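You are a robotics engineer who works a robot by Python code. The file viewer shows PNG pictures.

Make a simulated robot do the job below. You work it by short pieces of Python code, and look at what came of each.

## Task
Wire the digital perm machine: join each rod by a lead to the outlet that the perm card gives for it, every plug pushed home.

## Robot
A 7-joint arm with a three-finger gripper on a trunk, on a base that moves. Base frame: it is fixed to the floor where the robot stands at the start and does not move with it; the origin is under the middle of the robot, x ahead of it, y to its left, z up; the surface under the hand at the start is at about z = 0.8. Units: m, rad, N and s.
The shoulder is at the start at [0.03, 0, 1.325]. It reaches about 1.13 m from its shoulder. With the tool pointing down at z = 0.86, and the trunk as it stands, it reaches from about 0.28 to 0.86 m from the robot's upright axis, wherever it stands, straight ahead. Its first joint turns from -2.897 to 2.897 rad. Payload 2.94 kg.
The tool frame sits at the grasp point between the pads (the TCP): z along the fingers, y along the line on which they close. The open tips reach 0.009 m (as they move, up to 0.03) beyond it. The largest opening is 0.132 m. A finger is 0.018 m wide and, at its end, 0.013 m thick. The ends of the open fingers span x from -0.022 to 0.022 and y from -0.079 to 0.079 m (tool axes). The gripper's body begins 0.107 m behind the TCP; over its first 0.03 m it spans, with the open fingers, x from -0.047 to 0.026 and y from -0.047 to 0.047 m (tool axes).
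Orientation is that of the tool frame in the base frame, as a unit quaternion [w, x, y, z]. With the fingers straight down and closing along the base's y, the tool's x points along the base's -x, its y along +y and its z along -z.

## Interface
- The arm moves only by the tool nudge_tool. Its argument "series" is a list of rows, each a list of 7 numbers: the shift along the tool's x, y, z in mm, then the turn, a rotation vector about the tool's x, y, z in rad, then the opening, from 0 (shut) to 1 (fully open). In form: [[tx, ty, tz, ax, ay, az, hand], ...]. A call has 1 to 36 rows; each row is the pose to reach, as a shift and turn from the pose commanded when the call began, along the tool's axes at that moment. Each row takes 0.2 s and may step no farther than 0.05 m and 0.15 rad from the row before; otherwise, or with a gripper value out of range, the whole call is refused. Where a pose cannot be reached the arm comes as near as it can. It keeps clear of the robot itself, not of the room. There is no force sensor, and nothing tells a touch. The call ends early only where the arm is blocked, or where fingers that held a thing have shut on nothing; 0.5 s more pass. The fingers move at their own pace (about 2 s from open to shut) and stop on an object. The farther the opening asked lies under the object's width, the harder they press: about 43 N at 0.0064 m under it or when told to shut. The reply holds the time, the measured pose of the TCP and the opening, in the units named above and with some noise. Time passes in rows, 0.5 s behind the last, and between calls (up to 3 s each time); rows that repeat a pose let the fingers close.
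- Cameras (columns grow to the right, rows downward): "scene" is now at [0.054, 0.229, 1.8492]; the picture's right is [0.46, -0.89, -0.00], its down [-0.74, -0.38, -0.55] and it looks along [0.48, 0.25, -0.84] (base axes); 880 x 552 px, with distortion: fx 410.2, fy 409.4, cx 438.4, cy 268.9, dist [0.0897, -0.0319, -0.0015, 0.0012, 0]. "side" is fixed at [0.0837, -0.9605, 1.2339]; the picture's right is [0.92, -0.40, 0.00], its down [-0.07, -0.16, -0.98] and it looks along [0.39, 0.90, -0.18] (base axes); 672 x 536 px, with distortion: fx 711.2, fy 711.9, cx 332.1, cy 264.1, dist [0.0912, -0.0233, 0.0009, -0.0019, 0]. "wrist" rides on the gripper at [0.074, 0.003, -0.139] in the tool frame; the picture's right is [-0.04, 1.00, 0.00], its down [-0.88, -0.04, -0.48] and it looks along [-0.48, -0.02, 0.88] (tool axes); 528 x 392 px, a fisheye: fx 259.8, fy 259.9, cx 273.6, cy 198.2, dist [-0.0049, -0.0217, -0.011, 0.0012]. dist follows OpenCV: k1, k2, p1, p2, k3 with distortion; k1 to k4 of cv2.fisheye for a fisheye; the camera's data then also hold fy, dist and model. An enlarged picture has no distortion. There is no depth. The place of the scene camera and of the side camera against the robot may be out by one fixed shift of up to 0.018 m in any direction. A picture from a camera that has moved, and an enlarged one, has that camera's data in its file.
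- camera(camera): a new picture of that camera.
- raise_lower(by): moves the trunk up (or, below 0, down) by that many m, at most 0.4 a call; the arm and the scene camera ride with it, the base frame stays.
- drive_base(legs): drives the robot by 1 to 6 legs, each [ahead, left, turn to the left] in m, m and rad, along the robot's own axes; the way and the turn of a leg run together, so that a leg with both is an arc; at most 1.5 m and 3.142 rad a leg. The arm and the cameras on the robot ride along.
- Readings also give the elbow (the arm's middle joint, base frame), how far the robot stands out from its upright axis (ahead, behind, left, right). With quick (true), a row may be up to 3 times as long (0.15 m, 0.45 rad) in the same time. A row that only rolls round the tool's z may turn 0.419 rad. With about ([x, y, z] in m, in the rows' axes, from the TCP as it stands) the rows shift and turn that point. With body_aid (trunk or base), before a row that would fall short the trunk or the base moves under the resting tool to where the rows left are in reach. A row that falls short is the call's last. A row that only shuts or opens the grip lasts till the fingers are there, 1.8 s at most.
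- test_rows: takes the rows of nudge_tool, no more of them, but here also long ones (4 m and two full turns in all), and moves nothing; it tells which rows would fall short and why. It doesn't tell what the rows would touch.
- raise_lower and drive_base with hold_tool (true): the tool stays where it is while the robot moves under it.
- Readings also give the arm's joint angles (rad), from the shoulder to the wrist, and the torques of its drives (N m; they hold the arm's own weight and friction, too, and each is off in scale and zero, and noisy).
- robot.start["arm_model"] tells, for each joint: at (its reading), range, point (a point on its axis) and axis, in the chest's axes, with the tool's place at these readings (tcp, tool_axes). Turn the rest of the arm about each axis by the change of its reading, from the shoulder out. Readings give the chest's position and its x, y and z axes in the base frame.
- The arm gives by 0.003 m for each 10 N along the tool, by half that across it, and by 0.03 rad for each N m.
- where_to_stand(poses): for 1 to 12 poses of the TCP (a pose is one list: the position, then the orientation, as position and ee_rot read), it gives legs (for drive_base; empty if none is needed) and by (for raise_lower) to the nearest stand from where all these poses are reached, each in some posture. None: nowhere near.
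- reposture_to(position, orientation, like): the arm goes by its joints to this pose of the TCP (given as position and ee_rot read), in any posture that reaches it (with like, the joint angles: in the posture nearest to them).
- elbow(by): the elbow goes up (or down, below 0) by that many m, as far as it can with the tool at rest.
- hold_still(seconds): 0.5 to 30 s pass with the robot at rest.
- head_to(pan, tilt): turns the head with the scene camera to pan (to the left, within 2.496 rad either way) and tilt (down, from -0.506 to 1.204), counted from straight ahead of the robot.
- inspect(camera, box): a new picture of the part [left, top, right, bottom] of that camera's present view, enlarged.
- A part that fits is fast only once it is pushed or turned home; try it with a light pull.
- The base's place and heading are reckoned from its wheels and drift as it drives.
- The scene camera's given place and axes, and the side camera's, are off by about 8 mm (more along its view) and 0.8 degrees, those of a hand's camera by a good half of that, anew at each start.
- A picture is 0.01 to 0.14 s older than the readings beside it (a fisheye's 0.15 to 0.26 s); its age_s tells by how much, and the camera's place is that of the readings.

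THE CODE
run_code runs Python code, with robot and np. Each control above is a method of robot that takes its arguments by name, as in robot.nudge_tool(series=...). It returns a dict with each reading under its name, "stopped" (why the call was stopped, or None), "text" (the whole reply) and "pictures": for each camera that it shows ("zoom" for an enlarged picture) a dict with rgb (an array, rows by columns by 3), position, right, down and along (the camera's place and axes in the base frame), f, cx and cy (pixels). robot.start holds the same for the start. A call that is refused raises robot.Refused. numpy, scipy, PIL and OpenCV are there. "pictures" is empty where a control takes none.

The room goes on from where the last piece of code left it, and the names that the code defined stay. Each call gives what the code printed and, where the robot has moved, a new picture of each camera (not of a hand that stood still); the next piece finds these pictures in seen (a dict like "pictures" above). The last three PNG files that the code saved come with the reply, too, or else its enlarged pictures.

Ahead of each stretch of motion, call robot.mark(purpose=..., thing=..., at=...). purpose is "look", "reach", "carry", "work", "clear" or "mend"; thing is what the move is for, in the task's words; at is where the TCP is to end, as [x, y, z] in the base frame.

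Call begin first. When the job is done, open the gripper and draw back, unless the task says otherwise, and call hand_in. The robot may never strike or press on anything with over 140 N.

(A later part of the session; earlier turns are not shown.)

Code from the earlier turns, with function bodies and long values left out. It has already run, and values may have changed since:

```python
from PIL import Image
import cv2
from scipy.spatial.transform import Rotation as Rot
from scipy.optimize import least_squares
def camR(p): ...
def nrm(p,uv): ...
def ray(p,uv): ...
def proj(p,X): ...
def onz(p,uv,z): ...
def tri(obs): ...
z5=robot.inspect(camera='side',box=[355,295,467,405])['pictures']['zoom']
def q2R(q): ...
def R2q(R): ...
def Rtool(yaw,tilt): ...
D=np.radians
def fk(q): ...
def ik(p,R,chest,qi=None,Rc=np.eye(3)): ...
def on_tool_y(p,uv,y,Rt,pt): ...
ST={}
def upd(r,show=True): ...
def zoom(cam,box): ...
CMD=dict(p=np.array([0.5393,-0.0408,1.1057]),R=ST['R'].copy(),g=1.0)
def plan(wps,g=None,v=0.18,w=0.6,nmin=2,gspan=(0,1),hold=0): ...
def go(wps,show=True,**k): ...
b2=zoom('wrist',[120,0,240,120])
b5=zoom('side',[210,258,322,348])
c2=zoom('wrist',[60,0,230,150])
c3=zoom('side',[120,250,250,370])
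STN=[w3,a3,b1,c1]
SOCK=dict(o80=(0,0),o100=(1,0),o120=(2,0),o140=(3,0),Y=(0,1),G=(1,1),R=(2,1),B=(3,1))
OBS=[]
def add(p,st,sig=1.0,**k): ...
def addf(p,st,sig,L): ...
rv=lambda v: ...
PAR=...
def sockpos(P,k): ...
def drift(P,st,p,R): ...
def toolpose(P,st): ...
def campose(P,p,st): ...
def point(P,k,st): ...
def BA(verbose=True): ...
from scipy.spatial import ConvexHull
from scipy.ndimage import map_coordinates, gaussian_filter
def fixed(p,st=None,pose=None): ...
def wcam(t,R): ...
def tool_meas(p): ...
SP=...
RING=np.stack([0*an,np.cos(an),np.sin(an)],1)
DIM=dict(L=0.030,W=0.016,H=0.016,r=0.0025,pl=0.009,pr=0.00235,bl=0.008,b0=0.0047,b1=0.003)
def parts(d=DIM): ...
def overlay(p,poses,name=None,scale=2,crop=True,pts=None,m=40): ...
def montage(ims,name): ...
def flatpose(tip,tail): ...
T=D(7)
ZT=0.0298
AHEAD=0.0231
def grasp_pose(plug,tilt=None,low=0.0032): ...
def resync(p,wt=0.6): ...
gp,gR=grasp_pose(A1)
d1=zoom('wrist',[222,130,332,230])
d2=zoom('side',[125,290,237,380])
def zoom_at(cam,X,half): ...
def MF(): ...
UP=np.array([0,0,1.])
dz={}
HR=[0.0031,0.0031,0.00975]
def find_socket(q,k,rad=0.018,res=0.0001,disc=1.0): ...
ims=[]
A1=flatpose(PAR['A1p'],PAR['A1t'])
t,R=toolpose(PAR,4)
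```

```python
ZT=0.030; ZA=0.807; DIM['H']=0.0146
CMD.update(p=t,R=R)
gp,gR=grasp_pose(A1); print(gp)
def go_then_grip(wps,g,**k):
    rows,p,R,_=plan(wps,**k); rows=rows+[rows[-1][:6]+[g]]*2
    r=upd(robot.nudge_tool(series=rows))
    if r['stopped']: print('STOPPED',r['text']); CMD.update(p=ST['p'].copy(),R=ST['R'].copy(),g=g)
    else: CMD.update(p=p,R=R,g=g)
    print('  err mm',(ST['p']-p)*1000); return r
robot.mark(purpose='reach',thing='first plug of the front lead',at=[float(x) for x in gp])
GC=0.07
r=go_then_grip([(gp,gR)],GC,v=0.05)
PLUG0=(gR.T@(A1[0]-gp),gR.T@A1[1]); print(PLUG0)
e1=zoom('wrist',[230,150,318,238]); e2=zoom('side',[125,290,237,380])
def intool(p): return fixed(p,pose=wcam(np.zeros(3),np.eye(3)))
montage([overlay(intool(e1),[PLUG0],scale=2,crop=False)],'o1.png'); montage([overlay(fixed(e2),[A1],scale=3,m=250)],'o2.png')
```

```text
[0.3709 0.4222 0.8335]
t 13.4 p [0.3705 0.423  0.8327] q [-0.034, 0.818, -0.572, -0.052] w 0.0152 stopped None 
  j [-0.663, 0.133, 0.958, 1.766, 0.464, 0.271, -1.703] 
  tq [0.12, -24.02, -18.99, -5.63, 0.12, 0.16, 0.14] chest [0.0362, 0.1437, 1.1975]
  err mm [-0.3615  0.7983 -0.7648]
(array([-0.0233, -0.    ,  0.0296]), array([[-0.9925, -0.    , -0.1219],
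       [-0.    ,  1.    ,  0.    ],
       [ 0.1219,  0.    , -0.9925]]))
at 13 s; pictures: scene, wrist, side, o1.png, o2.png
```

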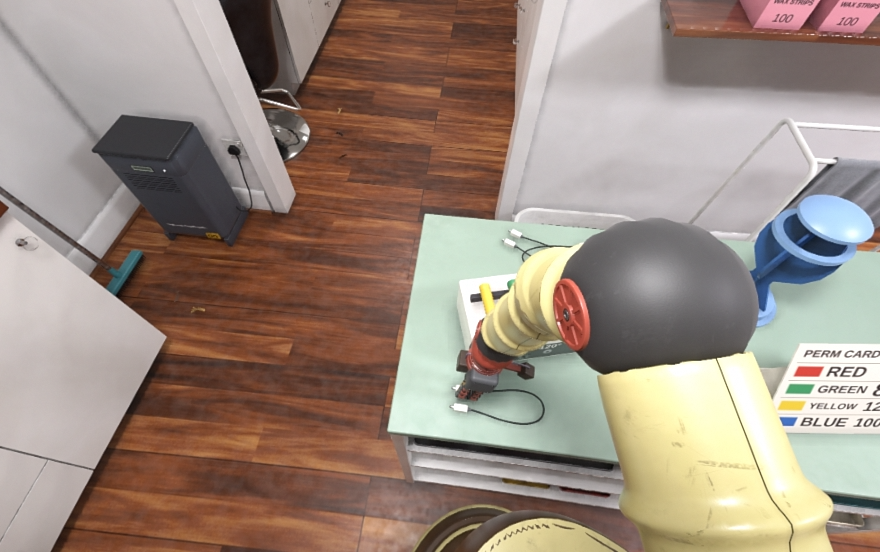

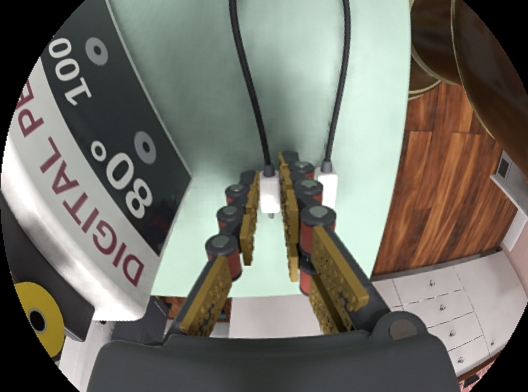

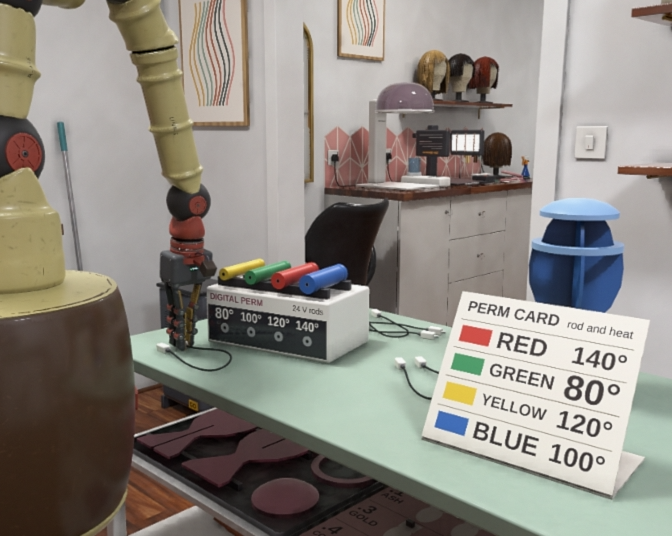

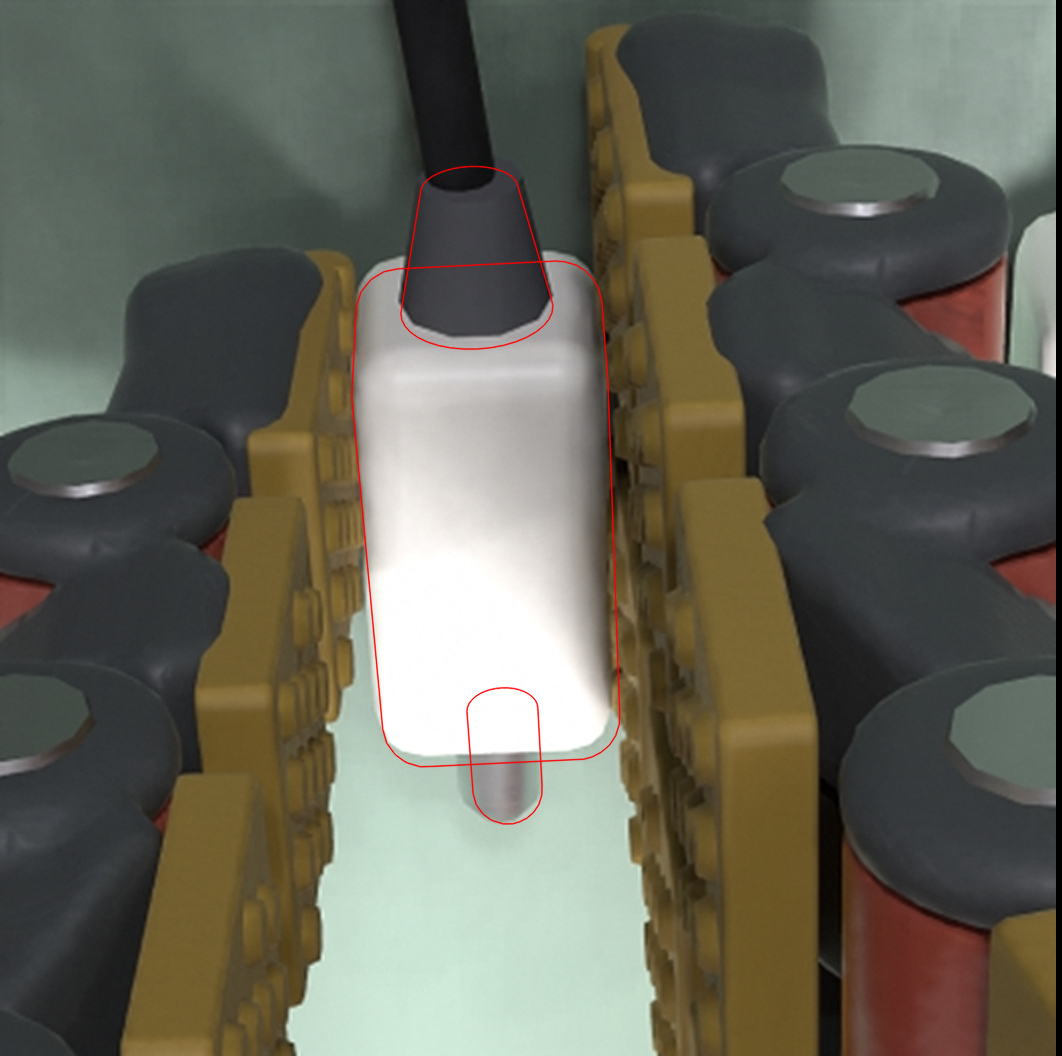

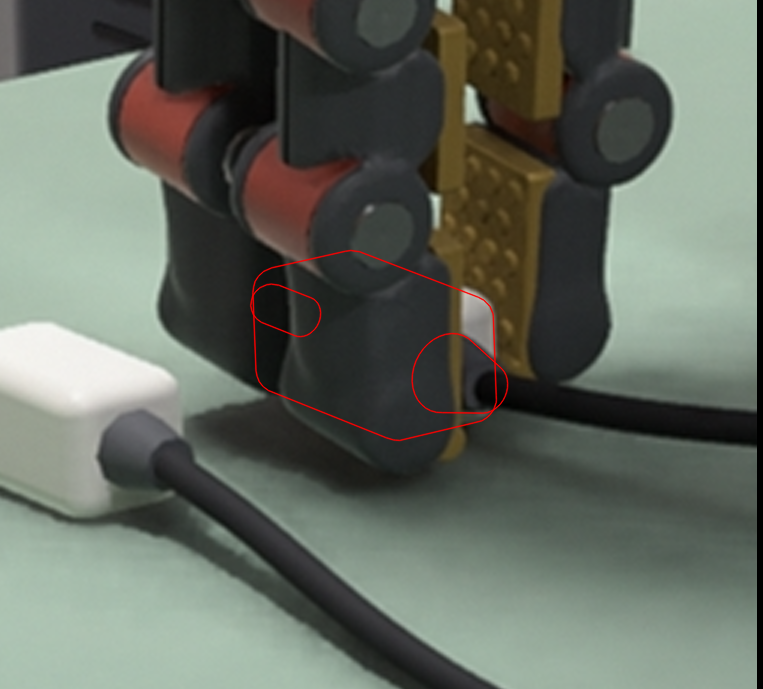

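```python
def inside(h,P,mg):
    c=h.astype(np.float32).reshape(-1,1,2); return np.array([cv2.pointPolygonTest(c,(float(a),float(b)),True)>-mg for a,b in P])
def edge_matches(q,t,R,rng_px,which=(0,1,2),mask=None):
    Xs=parts(); uvs=[proj(q,X@R.T+t) for X in Xs]; hv=[ConvexHull(u).vertices for u in uvs]
    rgb=gaussian_filter(q['rgb'].astype(float),(0.8,0.8,0)); out=[]
    for i in which:
        X=Xs[i][hv[i]];U=uvs[i][hv[i]]; X=np.r_[X,X[:1]];U=np.r_[U,U[:1]]; s=np.r_[0,np.cumsum(np.linalg.norm(np.diff(U,axis=0),axis=1))]; ss=np.arange(0,s[-1],3.0 if i==0 else 1.5)
        X3=np.stack([np.interp(ss,s,X[:,j]) for j in range(3)],1); U2=proj(q,X3@R.T+t); sg=np.clip(np.searchsorted(s,ss,'right')-1,0,len(U)-2); tg=U[sg+1]-U[sg]; N=np.stack([tg[:,1],-tg[:,0]],1); N/=np.linalg.norm(N,axis=1)[:,None]+1e-9
        keep=np.ones(len(ss),bool)
        if i==0: keep=~inside(uvs[2][hv[2]],U2,3)
        if i==1: keep=~inside(uvs[0][hv[0]],U2,4)
        if i==2: keep=X3[:,0]>-DIM['L']-DIM['bl']+0.001
        if mask is not None: keep&=mask(U2,X3)
        ch=[np.sqrt(rgb[...,2])*12,-3*(rgb[...,1]-rgb[...,0])-0.4*rgb[...,1],-np.sqrt(rgb[...,1])*12][i]
        o=np.arange(-rng_px,rng_px+.01,0.25)
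        for a,b,c in zip(X3[keep],U2[keep],N[keep]):
            pp=b+o[:,None]*c
            if pp.min()<1 or pp[:,0].max()>ch.shape[1]-2 or pp[:,1].max()>ch.shape[0]-2: continue
            g=-np.gradient(gaussian_filter(map_coordinates(ch,[pp[:,1],pp[:,0]],order=1),2))*4; j=g.argmax()
            if g[j]>3 and 0<j<len(o)-1: out.append((a,pp[j],c,min(1,g[j]/10)))
    return [np.array(x) for x in zip(*out)]
def fit_plug(qs,pose,sig=(0.003,0.003,0.003,0.03,0.03,0.05),rngs=(9,6,4,3,3),prior=None,masks=None,which=None):
    t0,R0=pose if prior is None else prior; x=np.r_[R0.T@(pose[0]-t0),cv2.Rodrigues(R0.T@pose[1])[0].ravel()]; c=np.array([-0.015,0,0])
    def P(x): R=R0@rv(x[3:]); return t0+R0@(x[:3]+c)-R@c,R
    for rg in rngs:
        Ms=[edge_matches(q,*P(x),rg,mask=None if masks is None else masks[i],which=(0,1,2) if which is None else which[i]) for i,q in enumerate(qs)]
        def f(x):
            t,R=P(x); return np.concatenate([((proj(q,m[0]@R.T+t)-m[1])*m[2]).sum(1)*m[3]/3 for q,m in zip(qs,Ms)]+[np.repeat(x/sig,25)/5])
        s=least_squares(f,x,x_scale=sig,loss='soft_l1',f_scale=0.35); x=s.x
    print('fit d(mm,deg)',np.round(x[:3]*1000,2),np.round(np.degrees(x[3:]),2),'med res px',round(np.median(np.abs(s.fun[:-150]))*3,2))
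    return P(x)
PH=fit_plug([intool(e1)],PLUG0,sig=(0.002,0.002,0.0005,0.02,0.02,0.05))
def insert_pose(k,gap,PH,du=0,dz=0):
    u,n=MF(); Rp=rv([0,0,PAR['M'][3]]); tp=sockpos(PAR,k)-n*gap+u*du+UP*dz; R=Rp@PH[1].T; return tp-R@PH[0],R
def mpt(a,b,z): u,n=MF(); X=PAR['M'][:3]+u*a+n*b; X[2]=z; return X
def tom(X): u,n=MF(); d=np.array(X)-PAR['M'][:3]; return np.array([d@u,d@n,X[2]])
YM=PAR['M'][3]
ip,iR=insert_pose('o120',0.017,PLUG0)
robot.mark(purpose='carry',thing='plug to the 120° outlet',at=[float(x) for x in ip])
r=go([(mpt(-0.05,-0.06,0.865),Rtool(D(105),T)),(mpt(0.06,-0.07,0.878),Rtool(D(62),T)),(ip,iR)],v=0.13)
f1=zoom('wrist',[230,155,318,243]); resync(f1,0)
f2=zoom_at('side',sockpos(PAR,'o120')-MF()[1]*0.015,56)
montage([overlay(intool(f1),[PH],scale=2,crop=False)],'o1.png'); Image.fromarray(f2['rgb']).save('o2.png')
```

```text
fit d(mm,deg) [-0.22 -0.39 -0.79] [-1.11 -0.77 -1.45] med res px 0.71
t 16.5 p [0.4915 0.2734 0.8656] q [0.06, -0.313, 0.948, 0.02] w 0.0152 stopped None 
  j [-0.276, 0.283, 0.609, 1.977, 0.288, 0.155, -0.644] 
  tq [-0.59, -25.9, -18.27, -5.76, 0.16, -0.2, 0.01] chest [0.0361, 0.1421, 1.1986]
  rows 13 err mm [-0.6203  0.1528  0.006 ] rot mrad [ 2.8917 -3.2821 -4.1845]
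meas-cmd mm [0.0743 0.7231 0.1044] mrad [ 2.0587 -3.4835 -4.0803]
at 17 s; pictures: scene, wrist, side, o1.png, o2.png
```

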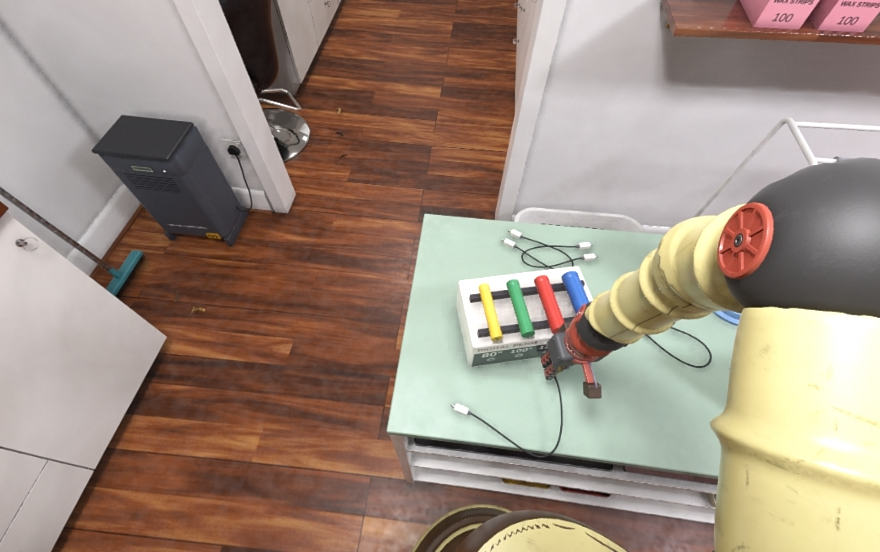

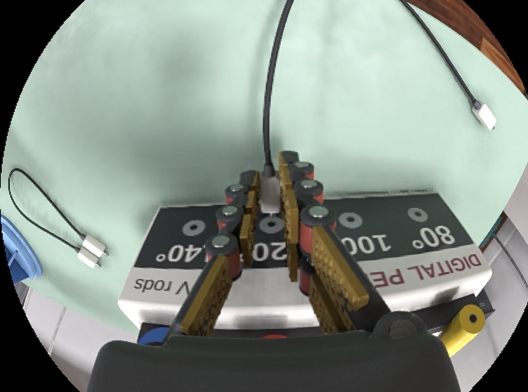

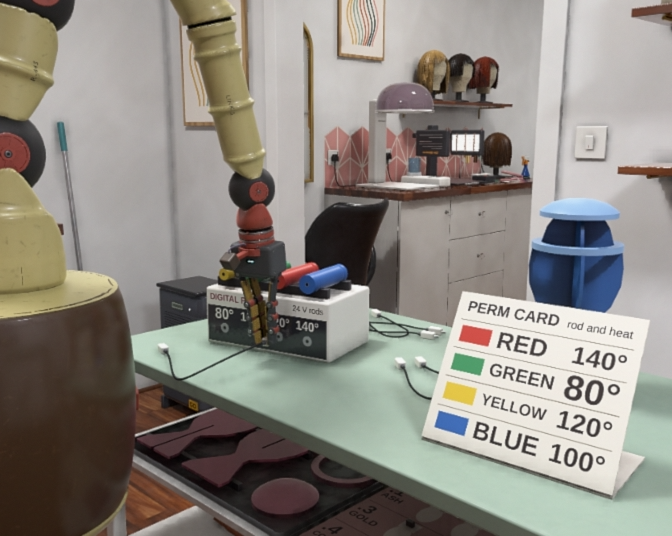

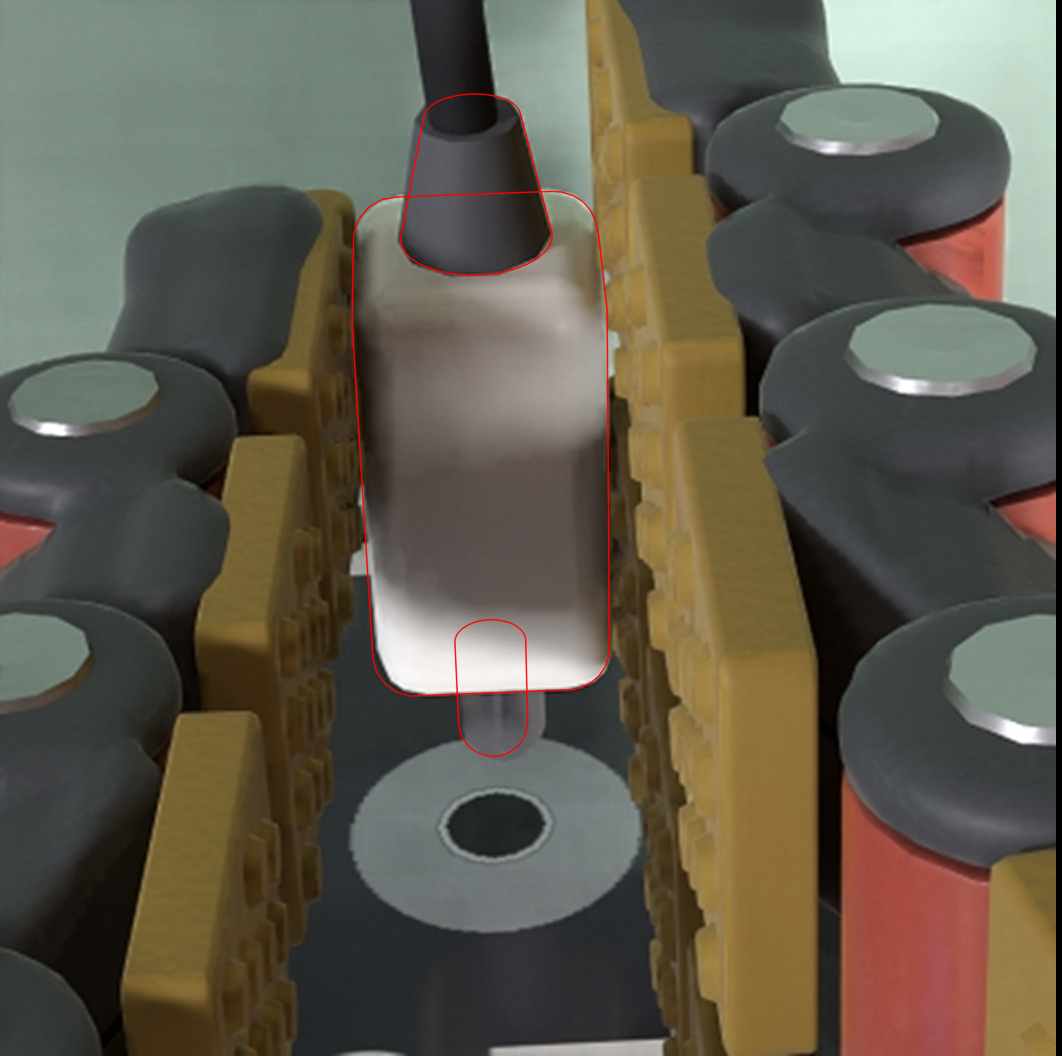

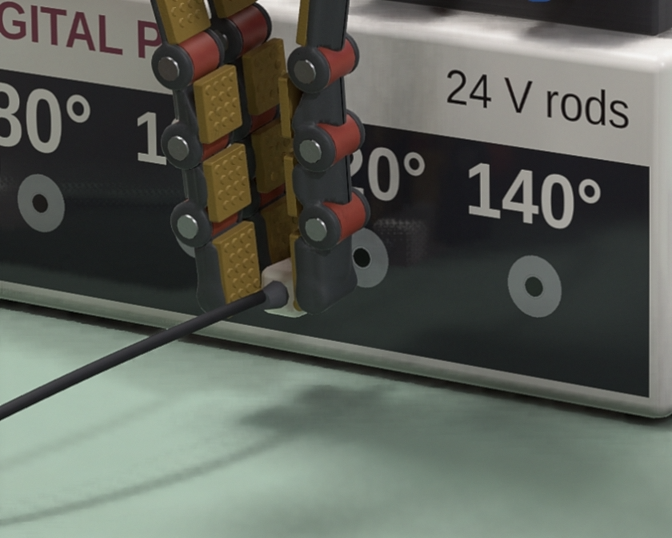

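```python
def crop(p,box,s,gam=1.0,grid=20):
    im=p['rgb'][box[1]:box[3],box[0]:box[2]]; im=(255*(im/255.)**gam).astype(np.uint8); im=cv2.resize(im,None,fx=s,fy=s,interpolation=cv2.INTER_CUBIC); return im
montage([crop(f1,[165,30,335,440],3,0.7),crop(e1,[165,60,335,470],3,1.0)],'o1.png')
zb=zoom('scene',[440,395,486,423])
montage([crop(f1,[205,325,295,440],8,0.6),crop(z5,[425,160,520,225],8)],'o2.png')
Image.fromarray(zb['rgb']).save('o3.png'); print(zb['f'],f1['f'])
```

```text
6487.3 1526.7
at 17 s; pictures: o1.png, o2.png, o3.png
```

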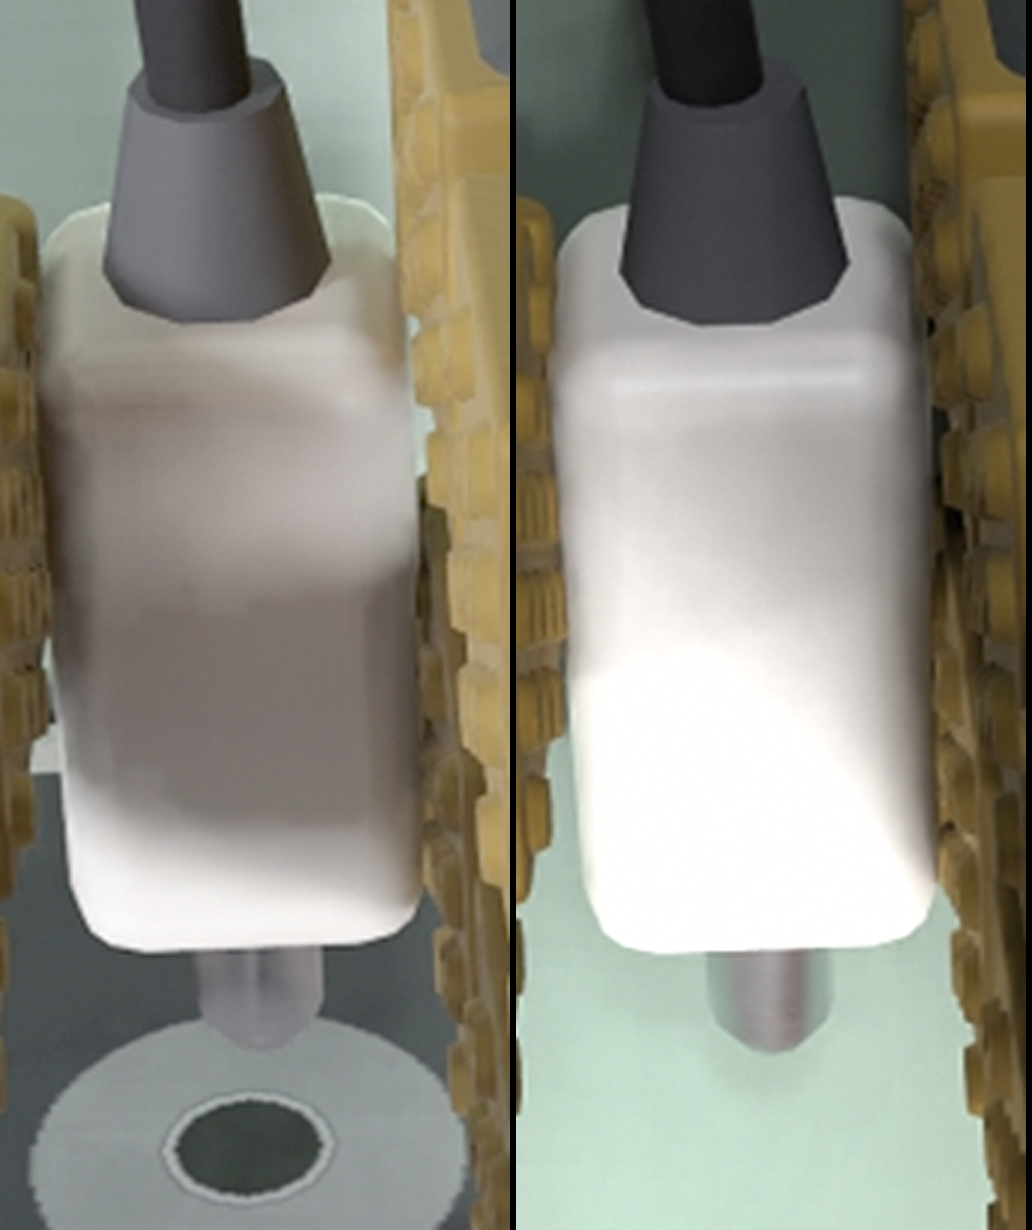

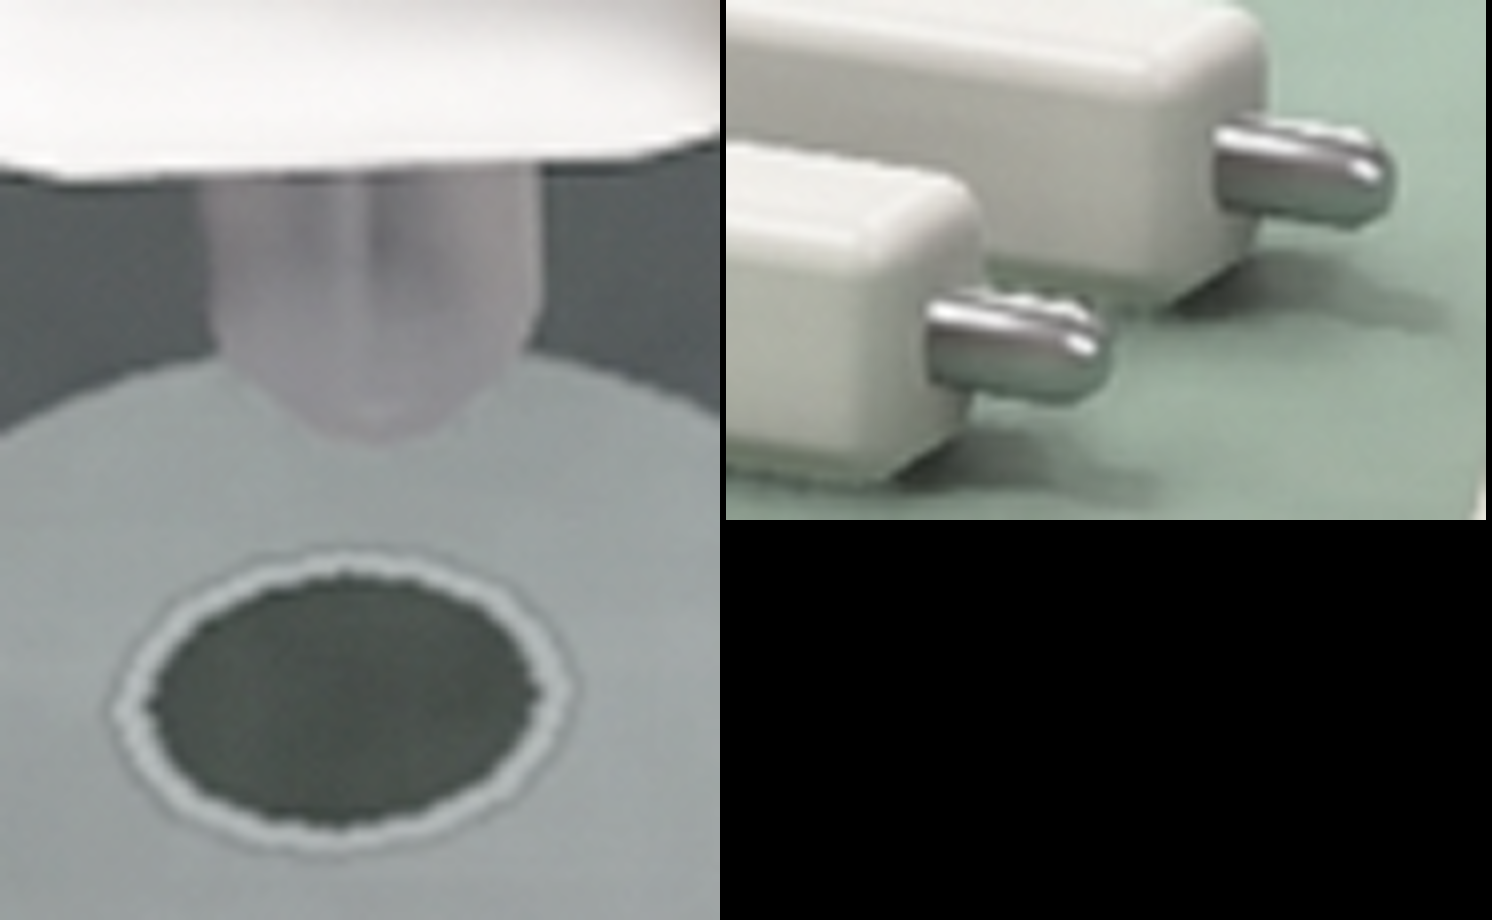

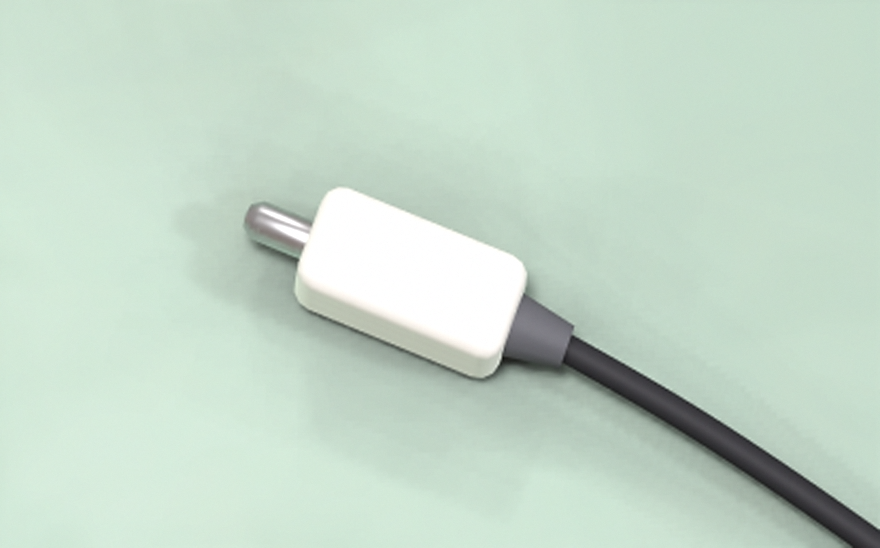

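```python
DIM.update(pr=0.00275,b1=0.0031); HR=[0.0032,0.0032,0.00975]
def parts(d=DIM):
    r=d['r']; C=np.array([[x,y*(d['W']/2-r),z*(d['H']/2-r)] for x in(-r,-d['L']+r) for y in(-1,1) for z in(-1,1)])
    return [(C[:,None]+SP[None]*r).reshape(-1,3),np.r_[RING*d['pr'],RING*d['pr']+[d['pl']-0.0016,0,0],RING*0.00135+[d['pl'],0,0]],np.r_[RING*d['b0']+[-d['L'],0,0],RING*d['b1']+[-d['L']-d['bl'],0,0]]]
PH=fit_plug([intool(e1)],PLUG0,sig=(0.002,0.002,0.0005,0.01,0.01,0.03),which=[(0,2)]); print(PH)
STN.append(f1); ims=[]
for k,h in (('o80',30),('o100',30),('o120',30),('o140',30),('Y',25)):
    z=zoom_at('wrist',sockpos(PAR,k),h); uv,im=find_socket(fixed(z),k); ims.append(im[40:-40,40:-40]); add(z,5,1.5,**{k:uv})
montage(ims,'o2.png')
for k in ('o80','o120','o140'): add(f2,5,0.7,**{k:find_socket(fixed(f2),k)[0]})
BA(False)
for k in ('wr','M','F','s5','A1t'): print(k,PAR[k])
t,R=toolpose(PAR,5); print(t-CMD['p'],Rot.from_matrix(R@CMD['R'].T).as_rotvec())
def rel(k,t,R,PH):
    u,n=MF(); tp=t+R@PH[0]; Rp=R@PH[1]; d=tp+Rp[:,0]*0.009-sockpos(PAR,k)
    print('pin tip rel socket u,n,z mm',np.round([d@u*1000,d@n*1000,d[2]*1000],2),'plug roll,pitch,yaw deg',np.round(np.degrees(cv2.Rodrigues(rv([0,0,-PAR['M'][3]])@Rp)[0].ravel()),2)); return tp,Rp
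PW=rel('o120',t,R,PH)
montage([overlay(intool(f1),[PH],scale=3),overlay(fixed(f2),[PW],scale=7,m=100)],'o1.png')
```

```text
fit d(mm,deg) [-0.17 -0.29 -0.92] [-0.19 -0.41 -0.97] med res px 0.51
(array([-0.0231, -0.0005,  0.0304]), array([[-0.9933, -0.0164, -0.1148],
       [-0.0169,  0.9999,  0.0033],
       [ 0.1147,  0.0053, -0.9934]]))
wrist 2 (0, 1, 'l', 'n') [-1.0118 -3.8138]
wrist 2 (0, -1, 'l', 'n') [ 1.721 -7.163]
side 3 (0, -1, 'l', 'n') [-1.7874 -4.0471]
wrist 4 A1p [ 1.0781 -2.4423]
wrist 4 A2t [1.1726 1.384 ]
side 4 (0, 1, 'l', 'n') [-4.9889 -0.4896]
wr [ 0.0046  0.0015 -0.0011 -0.0118 -0.0037  0.006 ]
M [0.4493 0.4032 0.8389 0.642  0.065  0.1099 0.    ]
F [0.0091 0.0302 0.0242 0.009  0.0005 0.0017]
s5 [ 0.001   0.0011  0.     -0.0008 -0.0001 -0.0002]
A1t [0.3747 0.4114 0.8066]
[0.0004 0.0013 0.    ] [ 0.0021 -0.0034 -0.0044]
pin tip rel socket u,n,z mm [-0.2  -6.81 -0.48] plug roll,pitch,yaw deg [-0.21 -0.64 -1.22]
at 17 s; pictures: o2.png, o1.png
```

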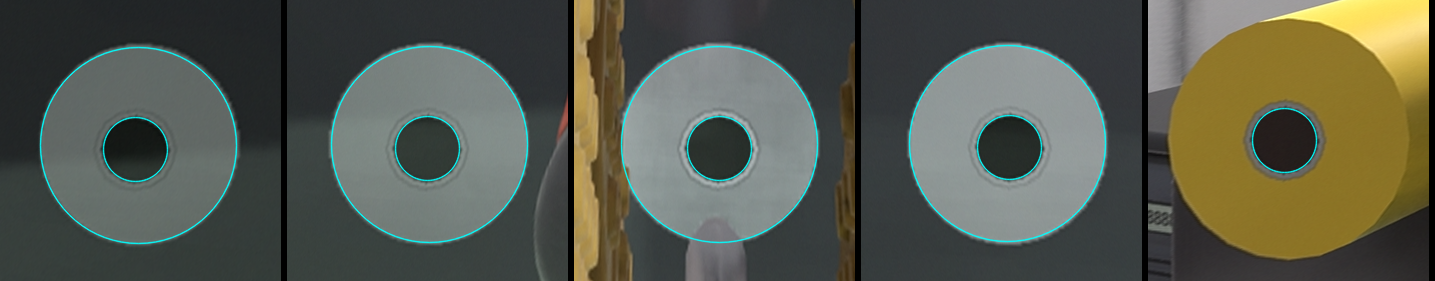

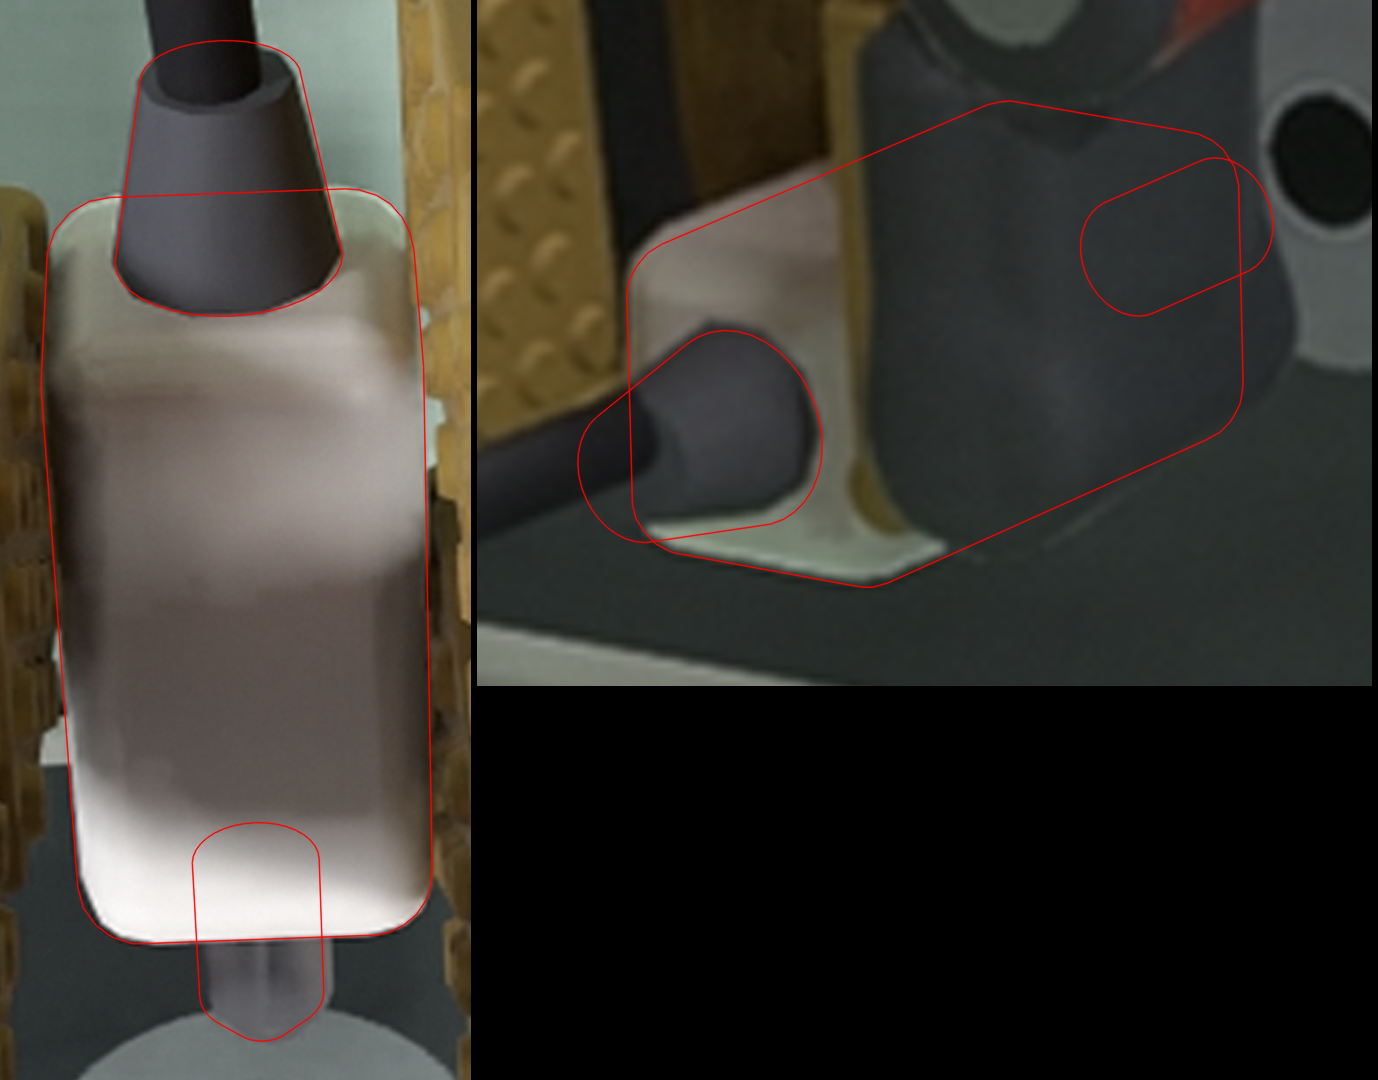

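```python
def plug_from_px(p,tip,boot,dz=0.0,base=None):
    """held plug in the tool frame from the pin's far point and the boot's end centre; dz = height against the planned grasp"""
    q=intool(p); t0,R0=base or PLUG0
    def P(x): R=R0@rv([0,0,x[2]]); return t0+R0@np.array([x[0],x[1],dz]),R
    def f(x):
        t,R=P(x); return (proj(q,np.array([[0.009,0,0.00135],[-0.038,0,0]])@R.T+t)-np.array([tip,boot])).ravel()
    s=least_squares(f,np.zeros(3),x_scale=[.001,.001,.02]); print('held',s.x[:2]*1000,np.degrees(s.x[2]),s.fun); return P(s.x)
PH=plug_from_px(f1,(251.8,380.2),(233.7,59.7),-0.00045); PHA=PH
PW=rel('o120',t,R,PH)
CMD.update(p=t,R=R); u,n=MF()
def target(k,gap,PH,R): return sockpos(PAR,k)-MF()[1]*(gap-0.009)-R@(PH[0]+PH[1][:,0]*0.009)
def locate(ks,side_ks=(),half=30,name='o2.png',disc=None):
    """tool pose from the sockets in the hand camera, with the readings as a weak prior"""
    ob=[];ims=[]
    for k in ks:
        z=zoom_at('wrist',sockpos(PAR,k),half); uv,im=find_socket(fixed(z),k,disc=(disc or {}).get(k,1.0)); ims.append(im[40:-40,40:-40]); ob.append((z,k,uv))
    if name: montage(ims,name)
    t0,R0=tool_meas(z)
    def f(x):
        pose=wcam(t0+x[:3],rv(x[3:])@R0); return np.concatenate([(proj(fixed(z,pose=pose),sockpos(PAR,k))[0]-uv)/1.5 for z,k,uv in ob]+[x[:3]/0.0007,x[3:]/0.002])
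    s=least_squares(f,np.zeros(6),x_scale=0.001,loss='soft_l1'); t,R=t0+s.x[:3],rv(s.x[3:])@R0
    print('locate res',np.round(s.fun[:-6]*1.5,1),'vs reading',np.round(s.x*1000,1)); d=t-CMD['p']; u,n=MF(); print('  vs cmd u,n,z',np.round([d@u*1000,d@n*1000,d[2]*1000],2),'mrad',np.round(Rot.from_matrix(R@CMD['R'].T).as_rotvec()*1000,1))
    return t,R
pe=target('o120',-0.0024,PH,R)
robot.mark(purpose='work',thing='plug into the 120° outlet',at=[float(x) for x in pe])
r=go([(target('o120',0.0125,PH,R),R),(pe,R)],v=0.014,hold=1)
h1=zoom('wrist',[230,155,318,243])
t,R=locate(['o80','o100','o140']); PW=rel('o120',t,R,PH)
h2=zoom_at('side',sockpos(PAR,'o120')-n*0.015,56)
montage([overlay(intool(h1),[PH],scale=2,m=150),overlay(fixed(h2),[PW],scale=5,m=130)],'o1.png')
```

```text
held [-0.2723 -0.2587] -0.3695330003349479 [-0.0098 -0.231   0.0077  0.1735]
pin tip rel socket u,n,z mm [-0.58 -6.91 -0.18] plug roll,pitch,yaw deg [-0.02 -0.23 -0.62]
t 18.5 p [0.5027 0.2822 0.8659] q [0.054, -0.313, 0.948, 0.019] w 0.0152 stopped None 
  j [-0.288, 0.326, 0.569, 1.953, 0.225, 0.187, -0.569] 
  tq [-3.0, -27.72, -22.82, -11.82, 0.34, -2.6, 0.1] chest [0.0356, 0.1411, 1.1968]
  rows 9 err mm [-4.7889 -2.8276  0.0784] rot mrad [-4.8456 10.8469  0.3385]
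locate res [-0.   0.1 -0.1 -0.1 -0.1  0.2] vs reading [ 0.5 -0.1  0.3 -0.2 -0.3  0.1]
  vs cmd u,n,z [ 0.1  -5.8   0.28] mrad [-4.2  9.1 -0.5]
pin tip rel socket u,n,z mm [ 0.06  5.34 -0.07] plug roll,pitch,yaw deg [ 0.1   0.33 -0.65]
at 19 s; pictures: scene, wrist, side, o2.png, o1.png
```

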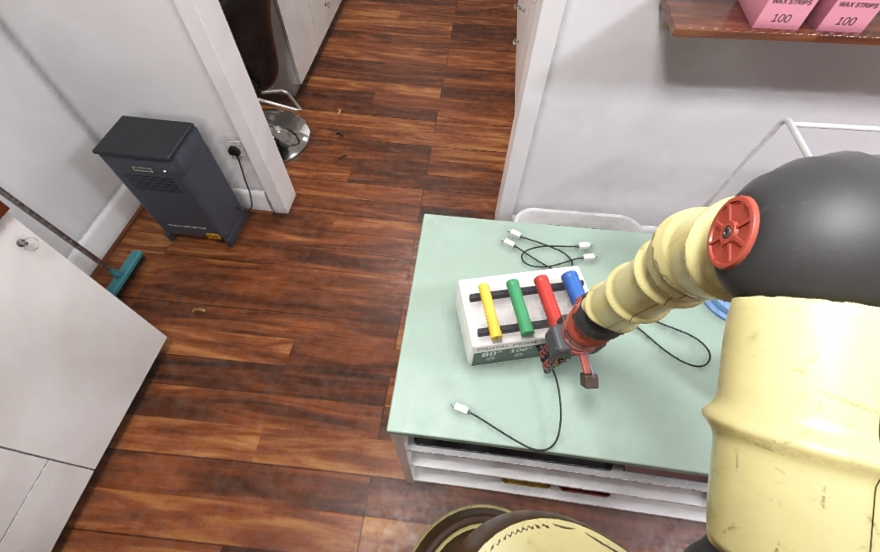

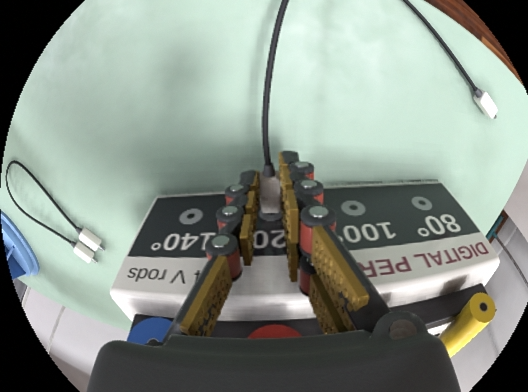

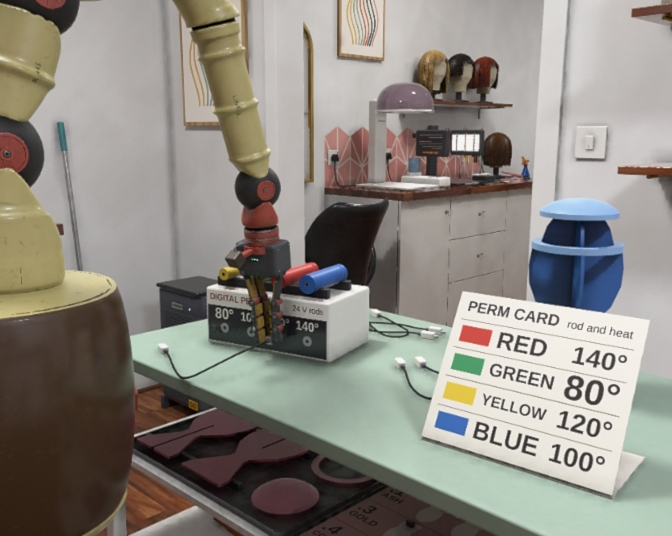

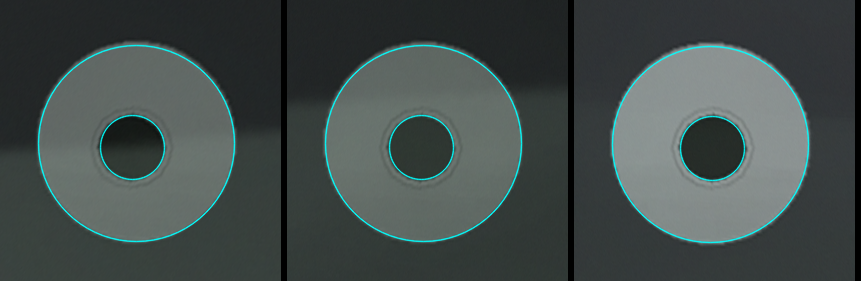

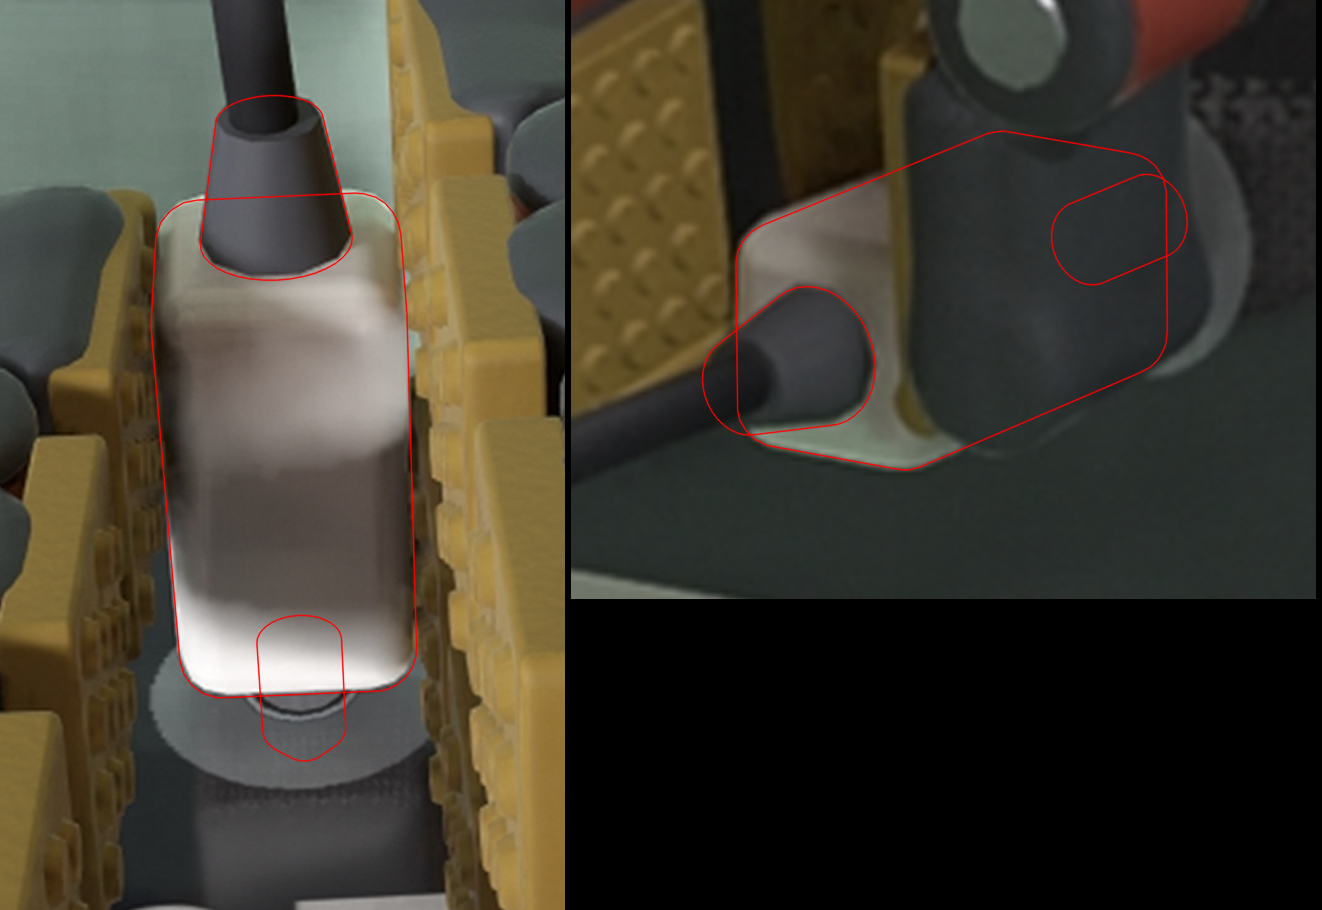

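```python
pe=CMD['p']+n*0.008
robot.mark(purpose='work',thing='plug into the 120° outlet',at=[float(x) for x in target('o120',0,PH,R)])
r=go([(pe,CMD['R'])],v=0.016,hold=1)
def check(k,ks,PH,disc=None):
    h1=zoom('wrist',[230,155,318,243]); t,R=locate(ks,name=None,disc=disc); PW=rel(k,t,R,PH)
    h2=zoom_at('side',sockpos(PAR,k)-n*0.015,56)
    montage([overlay(intool(h1),[PH],scale=2,m=150),overlay(fixed(h2),[PW],scale=5,m=130)],'o1.png'); return t,R,h1,h2
t,R,h1,h2=check('o120',['o80','o100','o140'],PH)
q=fixed(h2); print('machine shift px',find_socket(q,'o140')[0]-proj(q,sockpos(PAR,'o140')))
```

```text
t 19.6 p [0.5066 0.2841 0.8661] q [0.052, -0.312, 0.949, 0.018] w 0.0152 stopped None 
  j [-0.293, 0.342, 0.557, 1.944, 0.197, 0.197, -0.534] 
  tq [-4.99, -28.48, -24.83, -15.02, 0.73, -3.93, 0.06] chest [0.0349, 0.1395, 1.197]
  rows 5 err mm [-7.2962 -5.7178  0.2784] rot mrad [-7.9078 14.1641 -2.2229]
locate res [-0.5 -0.1  0.7  0.3 -0.3  0.2] vs reading [ 0.4  0.3  1.1 -0.2 -0.4 -0.1]
  vs cmd u,n,z [ 0.08 -9.26  0.19] mrad [-7.5 13.  -1.9]
pin tip rel socket u,n,z mm [ 0.1   9.74 -0.33] plug roll,pitch,yaw deg [ 0.08  0.62 -0.73]
machine shift px [[0. 0.]]
at 20 s; pictures: scene, wrist, side, o1.png
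```

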